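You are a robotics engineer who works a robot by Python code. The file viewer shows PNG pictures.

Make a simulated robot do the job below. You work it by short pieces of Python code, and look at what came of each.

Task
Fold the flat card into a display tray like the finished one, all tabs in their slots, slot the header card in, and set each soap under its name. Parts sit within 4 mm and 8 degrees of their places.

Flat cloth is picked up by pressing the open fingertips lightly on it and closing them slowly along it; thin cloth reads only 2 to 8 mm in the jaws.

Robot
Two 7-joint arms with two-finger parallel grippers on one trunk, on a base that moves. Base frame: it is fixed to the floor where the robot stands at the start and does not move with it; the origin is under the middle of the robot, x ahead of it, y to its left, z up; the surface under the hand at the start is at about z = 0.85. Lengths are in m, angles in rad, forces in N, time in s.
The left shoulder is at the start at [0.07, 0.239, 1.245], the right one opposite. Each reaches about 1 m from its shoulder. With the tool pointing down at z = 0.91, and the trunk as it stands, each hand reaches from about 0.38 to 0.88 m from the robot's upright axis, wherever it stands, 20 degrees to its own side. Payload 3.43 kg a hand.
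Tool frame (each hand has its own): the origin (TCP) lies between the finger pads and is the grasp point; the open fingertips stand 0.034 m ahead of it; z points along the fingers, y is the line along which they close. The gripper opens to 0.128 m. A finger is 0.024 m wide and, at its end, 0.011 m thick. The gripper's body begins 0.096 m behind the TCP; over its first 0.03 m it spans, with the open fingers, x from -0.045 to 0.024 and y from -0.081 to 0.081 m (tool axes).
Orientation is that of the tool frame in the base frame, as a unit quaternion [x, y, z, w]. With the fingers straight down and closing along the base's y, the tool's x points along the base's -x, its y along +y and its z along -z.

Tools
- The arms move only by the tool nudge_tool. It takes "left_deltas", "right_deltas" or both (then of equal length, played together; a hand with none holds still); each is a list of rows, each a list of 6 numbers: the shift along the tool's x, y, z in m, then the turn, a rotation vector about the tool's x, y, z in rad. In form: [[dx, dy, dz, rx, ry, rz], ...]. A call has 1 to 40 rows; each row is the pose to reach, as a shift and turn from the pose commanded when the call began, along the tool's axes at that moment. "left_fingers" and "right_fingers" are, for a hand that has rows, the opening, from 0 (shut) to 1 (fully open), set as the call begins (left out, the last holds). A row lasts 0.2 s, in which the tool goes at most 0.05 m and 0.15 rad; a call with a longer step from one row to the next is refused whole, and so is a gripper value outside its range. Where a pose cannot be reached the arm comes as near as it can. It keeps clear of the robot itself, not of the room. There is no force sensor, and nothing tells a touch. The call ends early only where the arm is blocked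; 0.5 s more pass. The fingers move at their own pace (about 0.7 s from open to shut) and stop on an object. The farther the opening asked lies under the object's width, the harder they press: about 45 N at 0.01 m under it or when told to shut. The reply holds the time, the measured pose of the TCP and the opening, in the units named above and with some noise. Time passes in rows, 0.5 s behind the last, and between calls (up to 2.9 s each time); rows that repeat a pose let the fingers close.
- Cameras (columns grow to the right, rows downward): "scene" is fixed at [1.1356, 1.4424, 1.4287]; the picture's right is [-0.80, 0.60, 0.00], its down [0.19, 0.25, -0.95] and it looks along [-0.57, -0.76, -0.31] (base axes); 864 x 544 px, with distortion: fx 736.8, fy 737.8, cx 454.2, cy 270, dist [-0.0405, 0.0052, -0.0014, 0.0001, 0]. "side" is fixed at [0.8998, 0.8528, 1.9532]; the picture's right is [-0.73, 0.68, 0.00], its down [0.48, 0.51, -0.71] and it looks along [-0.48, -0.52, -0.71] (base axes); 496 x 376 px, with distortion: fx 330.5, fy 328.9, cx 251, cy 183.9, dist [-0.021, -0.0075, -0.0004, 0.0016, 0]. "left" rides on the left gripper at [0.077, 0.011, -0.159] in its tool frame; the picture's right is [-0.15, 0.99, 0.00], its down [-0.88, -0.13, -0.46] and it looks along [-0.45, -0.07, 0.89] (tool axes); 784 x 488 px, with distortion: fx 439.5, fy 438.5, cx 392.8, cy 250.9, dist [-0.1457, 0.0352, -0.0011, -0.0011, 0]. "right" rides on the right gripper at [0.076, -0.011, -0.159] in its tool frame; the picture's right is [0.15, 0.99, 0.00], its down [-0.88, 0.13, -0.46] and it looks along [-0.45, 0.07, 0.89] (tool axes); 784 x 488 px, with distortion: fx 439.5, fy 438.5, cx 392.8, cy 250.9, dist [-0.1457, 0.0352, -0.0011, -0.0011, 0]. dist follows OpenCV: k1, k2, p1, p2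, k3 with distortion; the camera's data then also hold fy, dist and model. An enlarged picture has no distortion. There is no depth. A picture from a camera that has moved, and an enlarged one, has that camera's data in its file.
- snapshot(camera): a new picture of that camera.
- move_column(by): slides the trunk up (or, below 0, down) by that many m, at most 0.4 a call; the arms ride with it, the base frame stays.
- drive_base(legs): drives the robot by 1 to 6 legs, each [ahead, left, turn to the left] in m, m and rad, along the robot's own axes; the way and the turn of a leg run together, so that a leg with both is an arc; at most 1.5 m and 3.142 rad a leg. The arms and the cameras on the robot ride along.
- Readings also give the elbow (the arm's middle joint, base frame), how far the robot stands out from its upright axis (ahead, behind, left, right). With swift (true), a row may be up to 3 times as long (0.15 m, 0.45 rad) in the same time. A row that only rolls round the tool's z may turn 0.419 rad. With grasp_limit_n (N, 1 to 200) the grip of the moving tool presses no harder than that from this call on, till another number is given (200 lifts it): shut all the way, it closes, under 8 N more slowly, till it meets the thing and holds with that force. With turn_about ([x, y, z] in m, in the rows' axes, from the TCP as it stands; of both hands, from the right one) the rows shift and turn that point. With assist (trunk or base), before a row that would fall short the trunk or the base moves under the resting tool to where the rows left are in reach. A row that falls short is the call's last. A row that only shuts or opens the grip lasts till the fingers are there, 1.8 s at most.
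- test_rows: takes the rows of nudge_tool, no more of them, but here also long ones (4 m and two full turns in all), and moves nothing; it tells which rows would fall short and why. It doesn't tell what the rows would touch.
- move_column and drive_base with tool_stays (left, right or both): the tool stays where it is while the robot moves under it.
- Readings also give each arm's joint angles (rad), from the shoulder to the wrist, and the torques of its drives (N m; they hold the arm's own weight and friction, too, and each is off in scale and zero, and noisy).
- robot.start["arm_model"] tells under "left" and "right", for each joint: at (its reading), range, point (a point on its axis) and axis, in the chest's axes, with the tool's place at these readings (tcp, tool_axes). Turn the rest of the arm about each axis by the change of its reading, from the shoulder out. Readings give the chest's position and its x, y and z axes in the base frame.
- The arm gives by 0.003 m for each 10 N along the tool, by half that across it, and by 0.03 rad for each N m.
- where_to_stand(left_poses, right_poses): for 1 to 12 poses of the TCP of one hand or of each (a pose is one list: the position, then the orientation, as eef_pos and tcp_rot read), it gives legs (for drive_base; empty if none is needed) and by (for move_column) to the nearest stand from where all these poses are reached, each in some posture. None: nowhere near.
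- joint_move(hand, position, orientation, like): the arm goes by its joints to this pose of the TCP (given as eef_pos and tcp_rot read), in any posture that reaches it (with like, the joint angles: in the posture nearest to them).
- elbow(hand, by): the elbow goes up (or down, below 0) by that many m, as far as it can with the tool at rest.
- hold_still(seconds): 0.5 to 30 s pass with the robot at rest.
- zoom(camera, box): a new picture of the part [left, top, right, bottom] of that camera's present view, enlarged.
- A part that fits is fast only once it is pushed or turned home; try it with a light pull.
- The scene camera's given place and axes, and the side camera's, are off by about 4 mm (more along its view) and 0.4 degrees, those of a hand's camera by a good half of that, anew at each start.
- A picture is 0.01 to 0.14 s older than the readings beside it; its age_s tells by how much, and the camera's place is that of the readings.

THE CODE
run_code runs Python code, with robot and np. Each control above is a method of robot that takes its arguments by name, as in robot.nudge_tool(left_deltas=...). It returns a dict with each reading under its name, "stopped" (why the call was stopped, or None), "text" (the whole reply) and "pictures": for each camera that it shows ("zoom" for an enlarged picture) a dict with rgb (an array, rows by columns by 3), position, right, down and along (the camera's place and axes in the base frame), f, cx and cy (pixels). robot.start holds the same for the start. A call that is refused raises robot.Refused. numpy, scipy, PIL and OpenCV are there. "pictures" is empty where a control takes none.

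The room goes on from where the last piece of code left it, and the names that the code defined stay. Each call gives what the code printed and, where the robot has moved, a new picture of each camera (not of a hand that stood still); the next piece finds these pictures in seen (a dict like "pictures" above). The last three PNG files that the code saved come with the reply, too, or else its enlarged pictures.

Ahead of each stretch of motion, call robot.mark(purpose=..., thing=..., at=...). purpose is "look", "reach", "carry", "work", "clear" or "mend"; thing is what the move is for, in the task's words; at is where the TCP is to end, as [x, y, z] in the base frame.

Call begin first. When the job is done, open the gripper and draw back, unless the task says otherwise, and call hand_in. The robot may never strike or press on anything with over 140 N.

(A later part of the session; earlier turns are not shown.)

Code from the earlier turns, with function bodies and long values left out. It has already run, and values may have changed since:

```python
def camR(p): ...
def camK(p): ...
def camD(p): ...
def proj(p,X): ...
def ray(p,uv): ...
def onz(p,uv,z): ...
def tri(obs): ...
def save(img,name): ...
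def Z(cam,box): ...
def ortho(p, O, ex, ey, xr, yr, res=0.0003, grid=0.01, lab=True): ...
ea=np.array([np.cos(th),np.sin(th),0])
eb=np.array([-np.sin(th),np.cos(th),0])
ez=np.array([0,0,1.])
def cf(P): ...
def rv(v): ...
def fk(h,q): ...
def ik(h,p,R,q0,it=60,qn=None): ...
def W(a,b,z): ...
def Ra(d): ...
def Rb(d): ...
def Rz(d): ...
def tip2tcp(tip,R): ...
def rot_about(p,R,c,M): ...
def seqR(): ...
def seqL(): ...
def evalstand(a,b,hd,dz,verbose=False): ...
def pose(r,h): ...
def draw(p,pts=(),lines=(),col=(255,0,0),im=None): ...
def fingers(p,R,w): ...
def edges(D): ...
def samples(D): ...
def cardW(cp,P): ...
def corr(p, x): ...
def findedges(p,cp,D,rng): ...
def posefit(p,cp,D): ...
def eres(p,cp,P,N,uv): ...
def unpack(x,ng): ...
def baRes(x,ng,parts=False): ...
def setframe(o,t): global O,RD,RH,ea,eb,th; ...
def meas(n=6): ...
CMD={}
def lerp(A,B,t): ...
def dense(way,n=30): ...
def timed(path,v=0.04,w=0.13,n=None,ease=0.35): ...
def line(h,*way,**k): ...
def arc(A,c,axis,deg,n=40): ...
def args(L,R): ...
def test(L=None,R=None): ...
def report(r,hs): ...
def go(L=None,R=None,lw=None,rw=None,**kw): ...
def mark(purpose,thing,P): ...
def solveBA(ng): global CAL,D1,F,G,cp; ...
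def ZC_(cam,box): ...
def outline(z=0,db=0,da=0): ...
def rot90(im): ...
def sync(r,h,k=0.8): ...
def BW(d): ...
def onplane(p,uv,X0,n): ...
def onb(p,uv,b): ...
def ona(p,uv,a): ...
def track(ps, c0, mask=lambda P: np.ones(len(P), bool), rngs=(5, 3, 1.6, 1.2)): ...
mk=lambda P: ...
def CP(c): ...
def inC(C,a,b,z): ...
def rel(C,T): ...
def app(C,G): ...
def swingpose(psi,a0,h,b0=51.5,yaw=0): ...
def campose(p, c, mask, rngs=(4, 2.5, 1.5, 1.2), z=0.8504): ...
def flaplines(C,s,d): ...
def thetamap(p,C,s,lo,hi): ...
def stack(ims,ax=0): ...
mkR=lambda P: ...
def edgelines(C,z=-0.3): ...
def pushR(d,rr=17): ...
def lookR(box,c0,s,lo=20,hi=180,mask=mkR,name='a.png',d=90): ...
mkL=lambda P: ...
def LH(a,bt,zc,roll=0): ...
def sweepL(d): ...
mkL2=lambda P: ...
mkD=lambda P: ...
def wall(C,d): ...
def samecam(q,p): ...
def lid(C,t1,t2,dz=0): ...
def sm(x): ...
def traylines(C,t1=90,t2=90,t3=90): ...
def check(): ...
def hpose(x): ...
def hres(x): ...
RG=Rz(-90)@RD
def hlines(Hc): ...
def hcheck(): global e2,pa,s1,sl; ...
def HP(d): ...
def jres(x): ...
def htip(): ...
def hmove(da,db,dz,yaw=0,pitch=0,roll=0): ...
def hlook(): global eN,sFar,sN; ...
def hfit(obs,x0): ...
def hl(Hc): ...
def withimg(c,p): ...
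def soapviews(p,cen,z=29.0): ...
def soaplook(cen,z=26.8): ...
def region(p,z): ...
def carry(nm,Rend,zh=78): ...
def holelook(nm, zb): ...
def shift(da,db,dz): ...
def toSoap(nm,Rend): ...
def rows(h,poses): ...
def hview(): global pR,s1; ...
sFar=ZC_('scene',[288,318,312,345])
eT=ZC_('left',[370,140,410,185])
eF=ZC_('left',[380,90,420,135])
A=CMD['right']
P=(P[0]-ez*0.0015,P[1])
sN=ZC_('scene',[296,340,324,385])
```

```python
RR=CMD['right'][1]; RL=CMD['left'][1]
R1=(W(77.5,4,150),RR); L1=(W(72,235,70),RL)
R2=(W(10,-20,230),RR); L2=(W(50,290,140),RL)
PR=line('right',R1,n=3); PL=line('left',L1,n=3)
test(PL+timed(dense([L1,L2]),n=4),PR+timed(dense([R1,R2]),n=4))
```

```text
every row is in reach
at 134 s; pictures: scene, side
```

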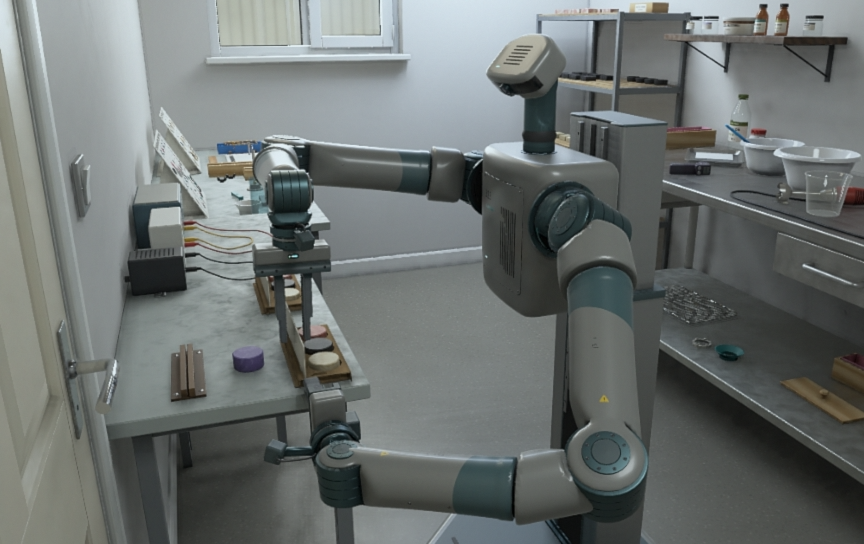

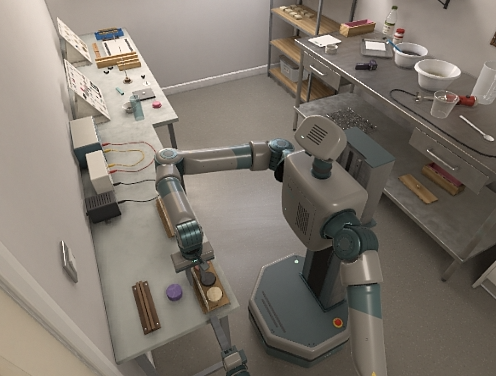

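```python
mark('clear','display tray',R2)
r=go(L=PL,R=PR,rw=50)
s1=ZC_('scene',[270,300,365,395]); eN=ZC_('left',[300,60,520,260])
pR=ZC_('right',[200,0,600,340])
save(stack([stack([s1['rgb'],eN['rgb']],1),pR['rgb']]),'a.png')
```

```text
left tcp [ 70.6 237.9  70. ] err mm [-1.4  2.9 -0. ] rot err deg [0.03 0.26 0.  ] w 0.006 q [0.581, 1.1, -0.707, 1.733, -0.396, 1.115, -0.003] tq [11.73, 10.44, 12.82, 2.0, 0.86, 0.09, -0.12]
right tcp [ 78.9   5.2 150.9] err mm [1.4 1.2 0.9] rot err deg [0.26 0.04 0.03] w 0.0496 q [1.812, 0.244, -1.504, 1.759, -1.351, 1.639, -0.045] tq [21.85, 1.7, 9.83, -0.78, -0.25, -0.35, 0.15]
at 136 s; pictures: scene, right, left, side, a.png
```

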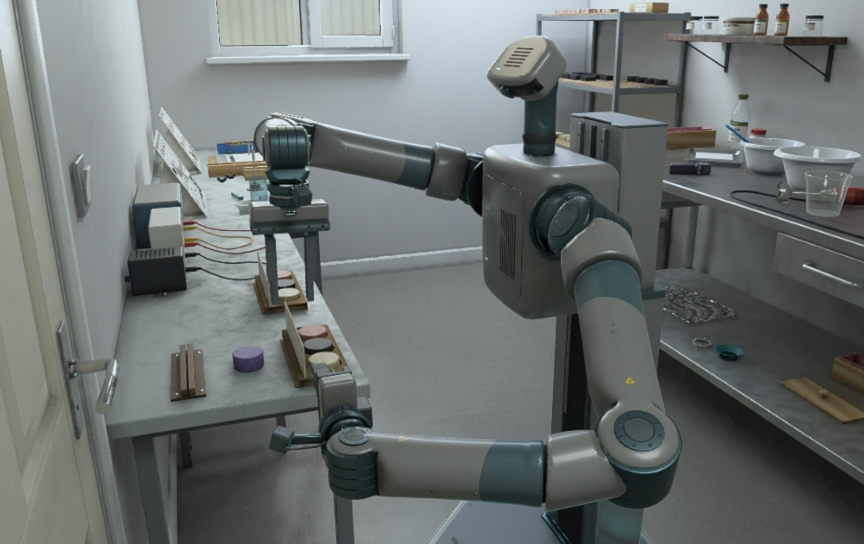

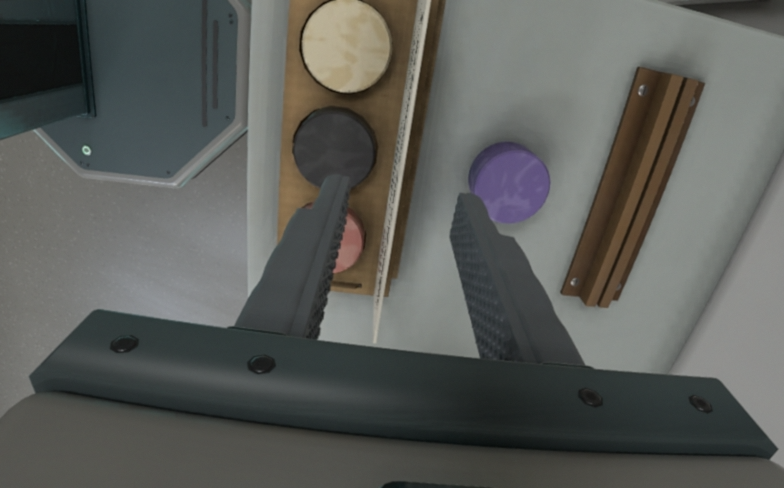

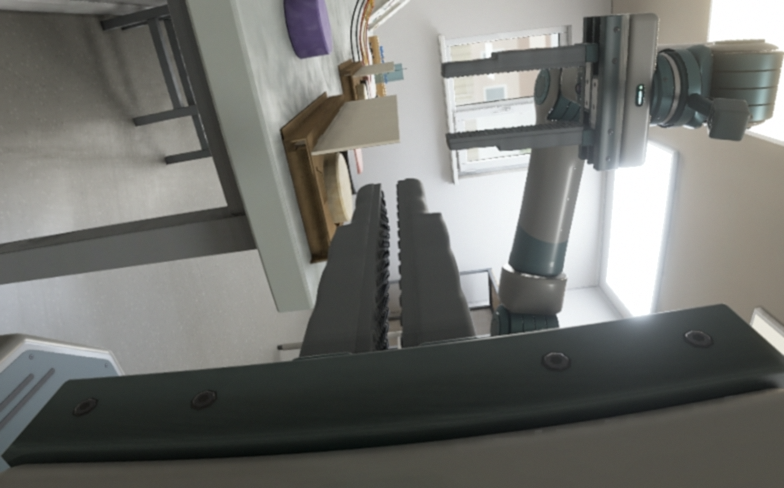

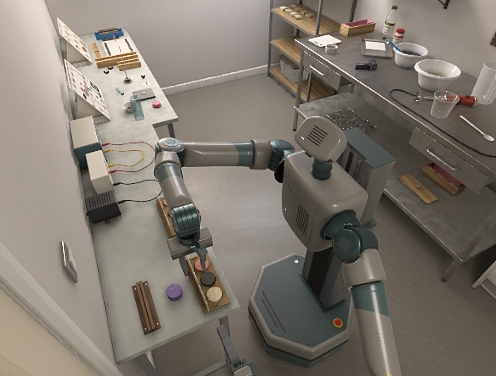

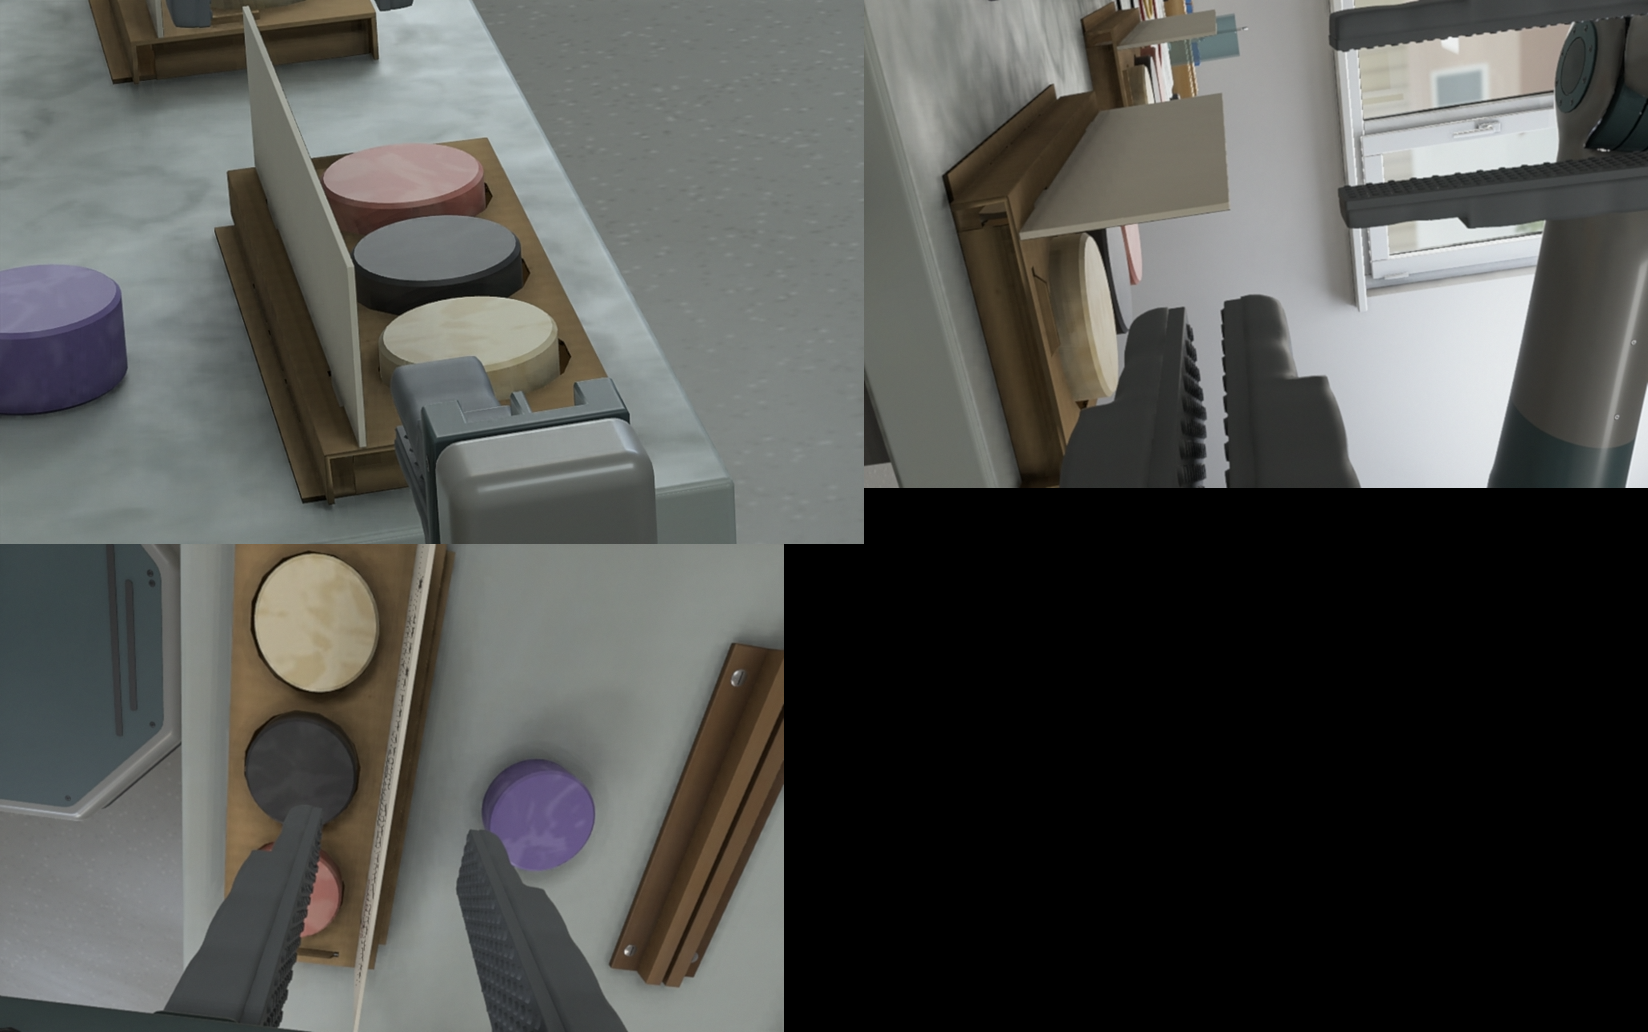

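```python
r=go(L=line('left',L2,n=3),R=line('right',R2,n=3),lw=128,rw=128)
s1=ZC_('scene',[280,315,360,390]); s2=ZC_('scene',[245,245,320,320])
pR=ZC_('right',[230,0,620,300]); sd=ZC_('side',[165,245,245,320])
save(stack([stack([s1['rgb'],s2['rgb']],1),stack([pR['rgb'],sd['rgb']],1)]),'a.png')
```

```text
left tcp [ 46.7 291.8 140.2] err mm [-3.3  1.8  0.2] rot err deg [-0.06  0.33 -0.23] w 0.1279 q [0.586, 1.251, -0.625, 1.766, -0.281, 1.199, 0.045] tq [11.07, 11.28, 13.02, 1.19, 0.89, 0.04, -0.09]
right tcp [  8.3 -21.3 231.2] err mm [-1.7 -1.3  1.2] rot err deg [ 0.33  0.13 -0.13] w 0.1278 q [1.937, 0.304, -1.395, 1.908, -1.176, 1.709, 0.089] tq [19.48, 1.22, 8.9, -1.48, -0.32, -0.26, 0.1]
at 137 s; pictures: scene, right, left, side, a.png
```

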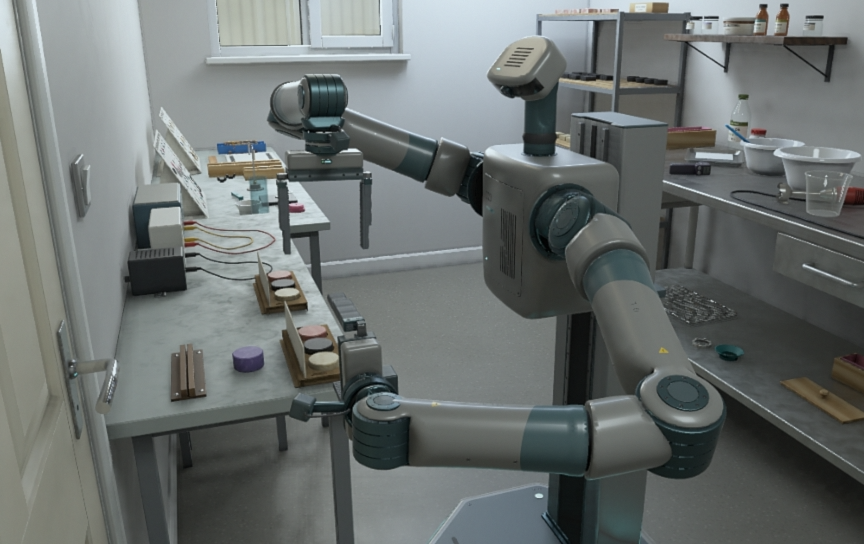

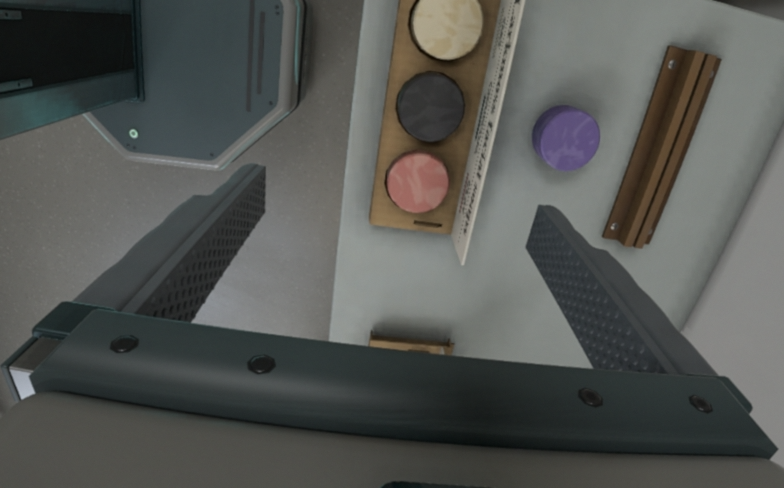

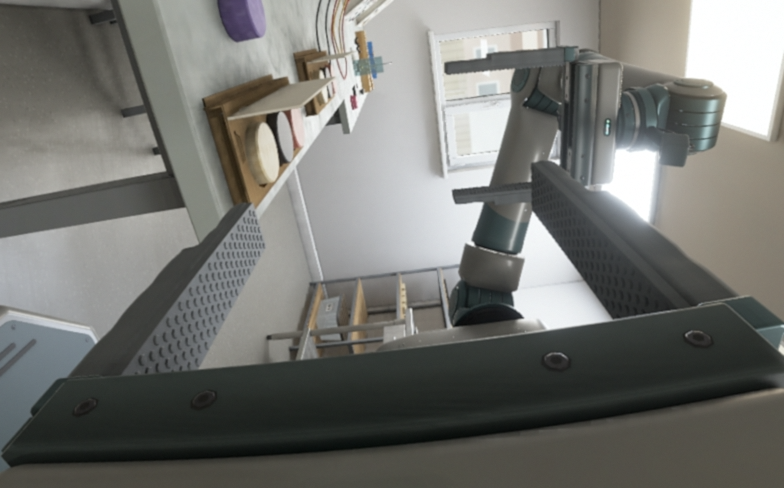

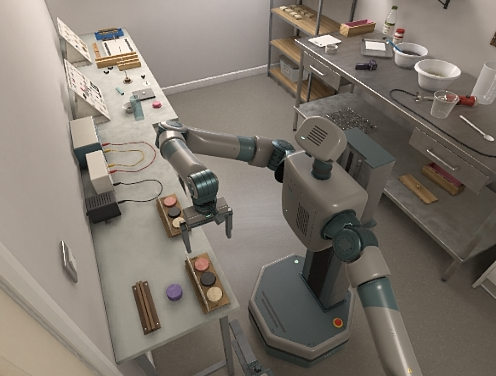

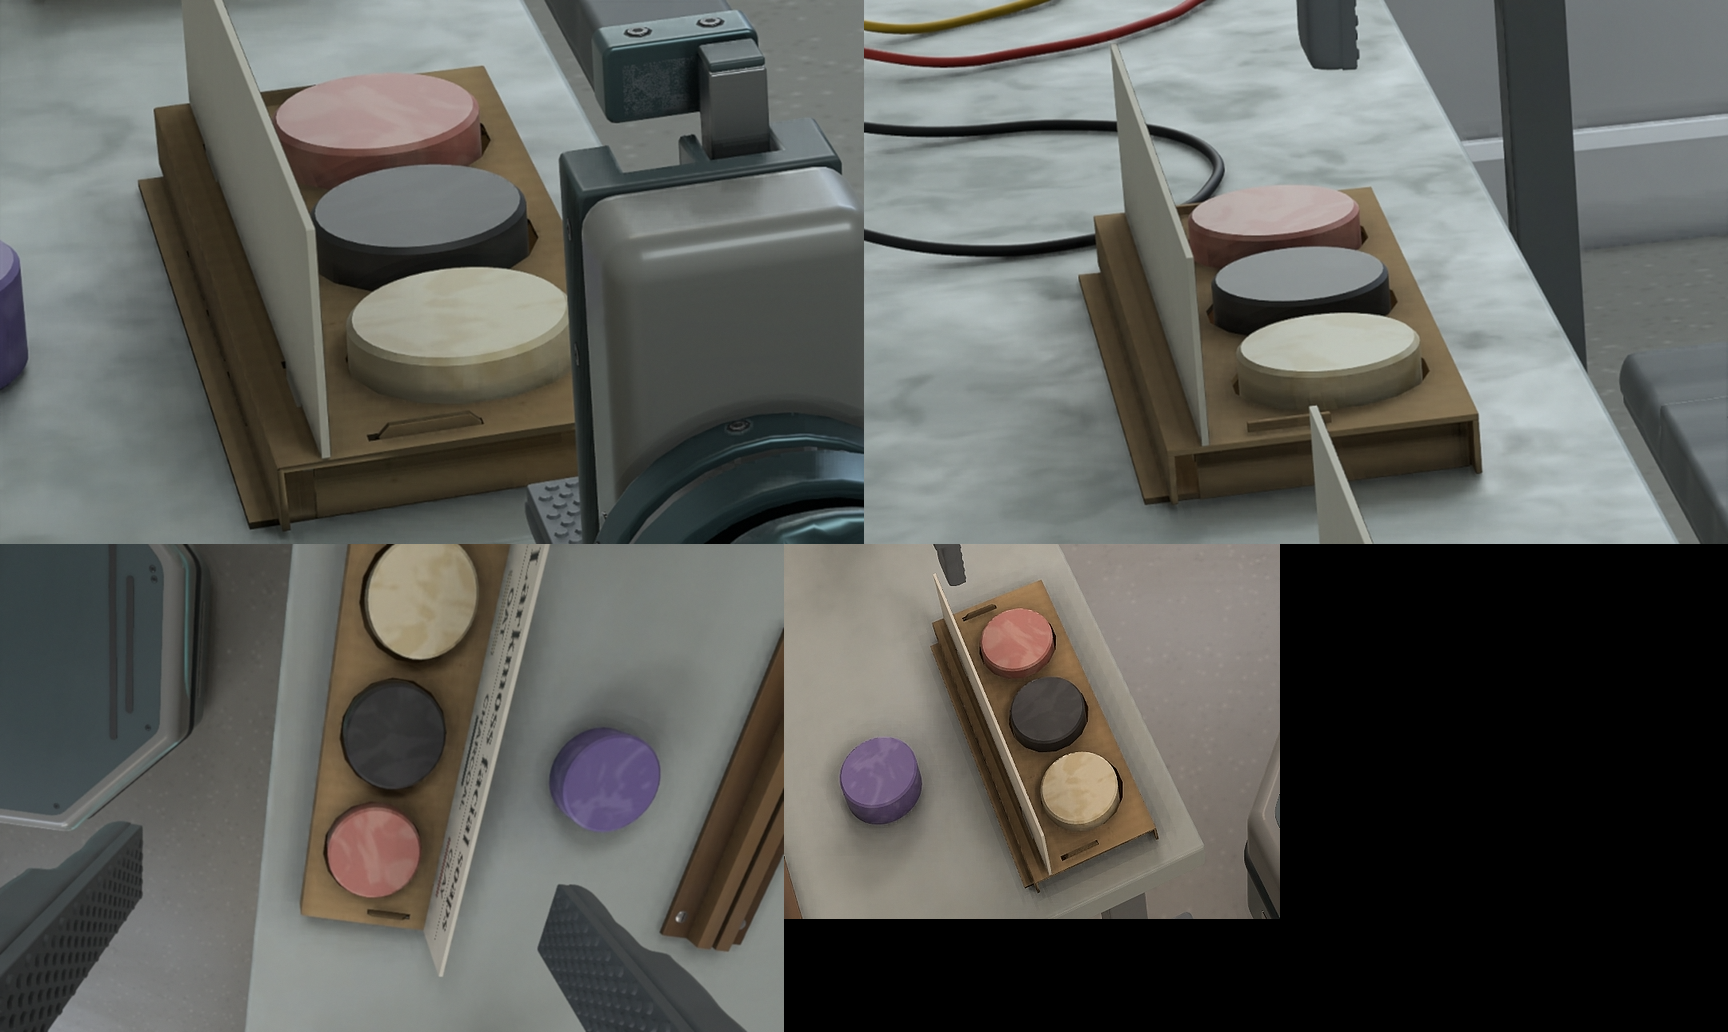

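```python
t0=ZC_('scene',[300,338,324,382])
r=robot.hold_still(seconds=6)
t1=ZC_('scene',[300,338,324,382])
save(stack([t0['rgb'],t1['rgb']],1),'a.png')
def edge(p,v,u0,u1):
    g=p['rgb'][v-2:v+3,u0:u1].astype(float).mean((0,2)); d=np.diff(g); return u0+int(np.argmin(d))+0.5
for p in (t0,t1):
    print([edge(p,v,250,400) for v in (120,200,300,400,450)])
```

```text
[331.5, 336.5, 343.5, 350.5, 353.5]
[331.5, 336.5, 343.5, 350.5, 353.5]
at 143 s; pictures: scene, side, a.png
```

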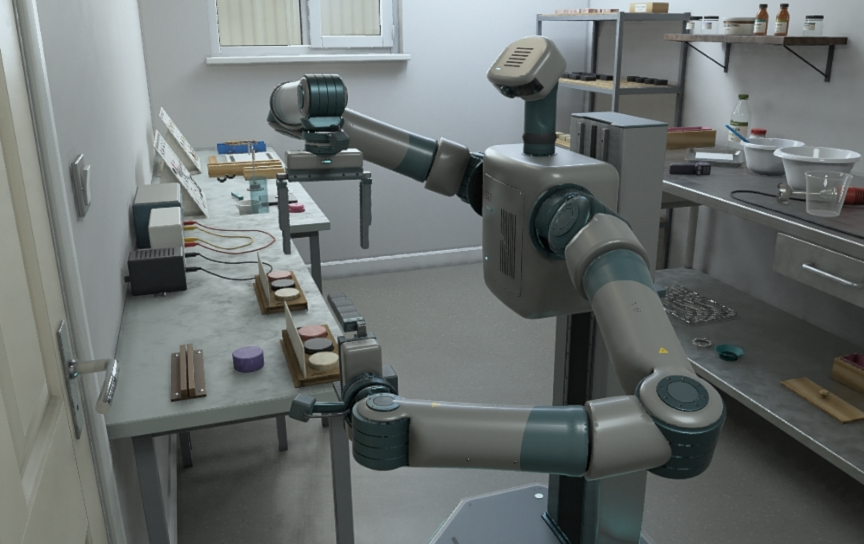

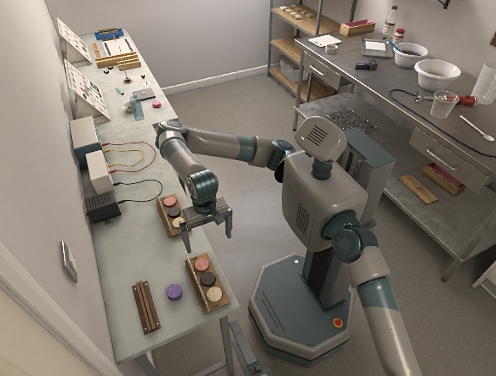

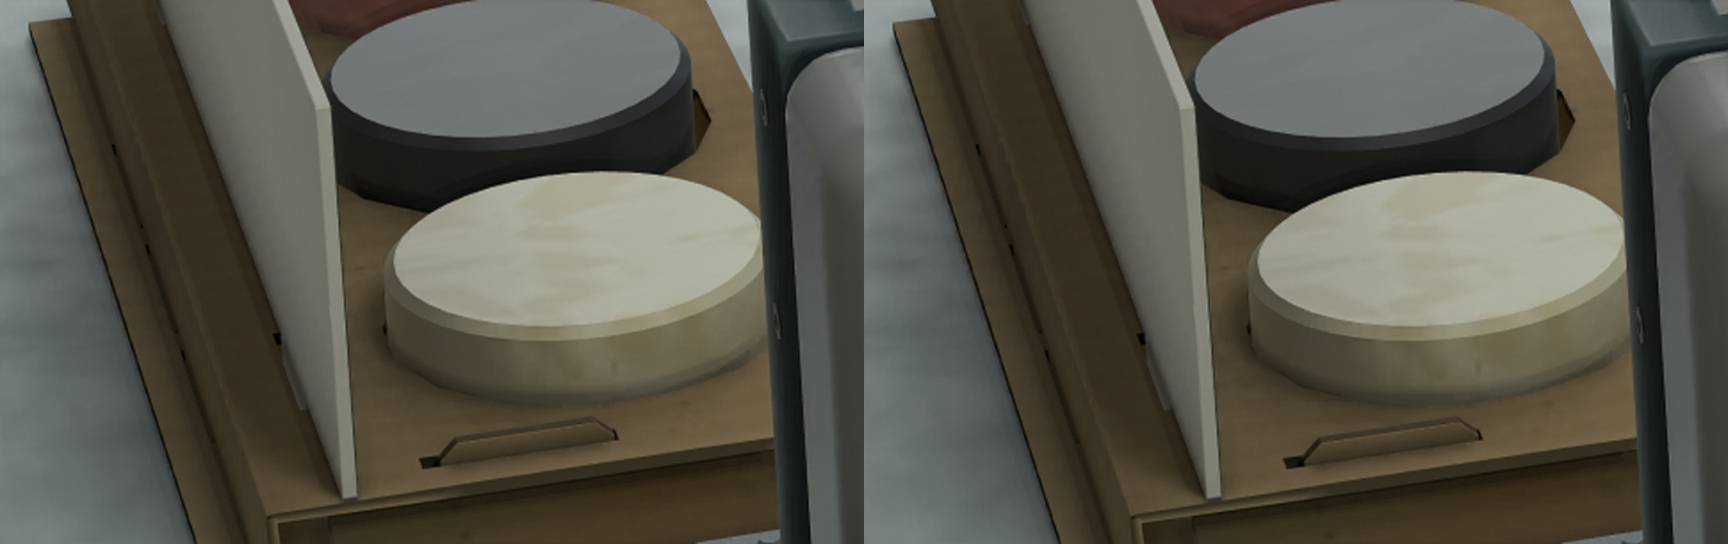

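```python
T=onb(t1,(324,107),117); B=onb(t1,(349,497),117)
print(T,B,np.degrees(np.arctan2(T[0]-B[0],T[2]-B[2])))
pR=ZC_('right',[330,0,560,280])
d=ortho(pR,W(0,0,17.3),-eb,ea,(-0.12,0.125),(-0.005,0.125),res=0.00018)
save(d,'a.png')
```

```text
[ 80.8009 117.      75.5497] [ 81.176  117.      17.8051] -0.37218308265125594
at 143 s; pictures: a.png
```

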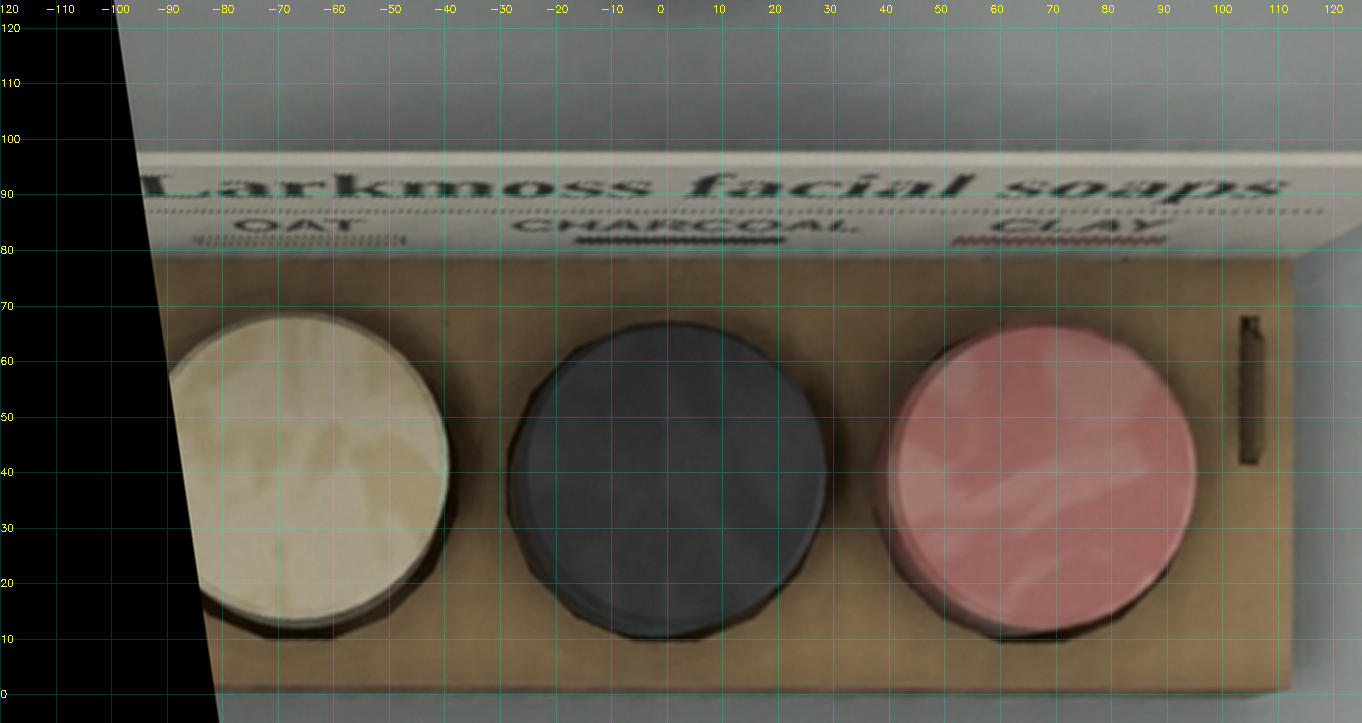

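Request:
hand_in()

```text
Handed in.
```

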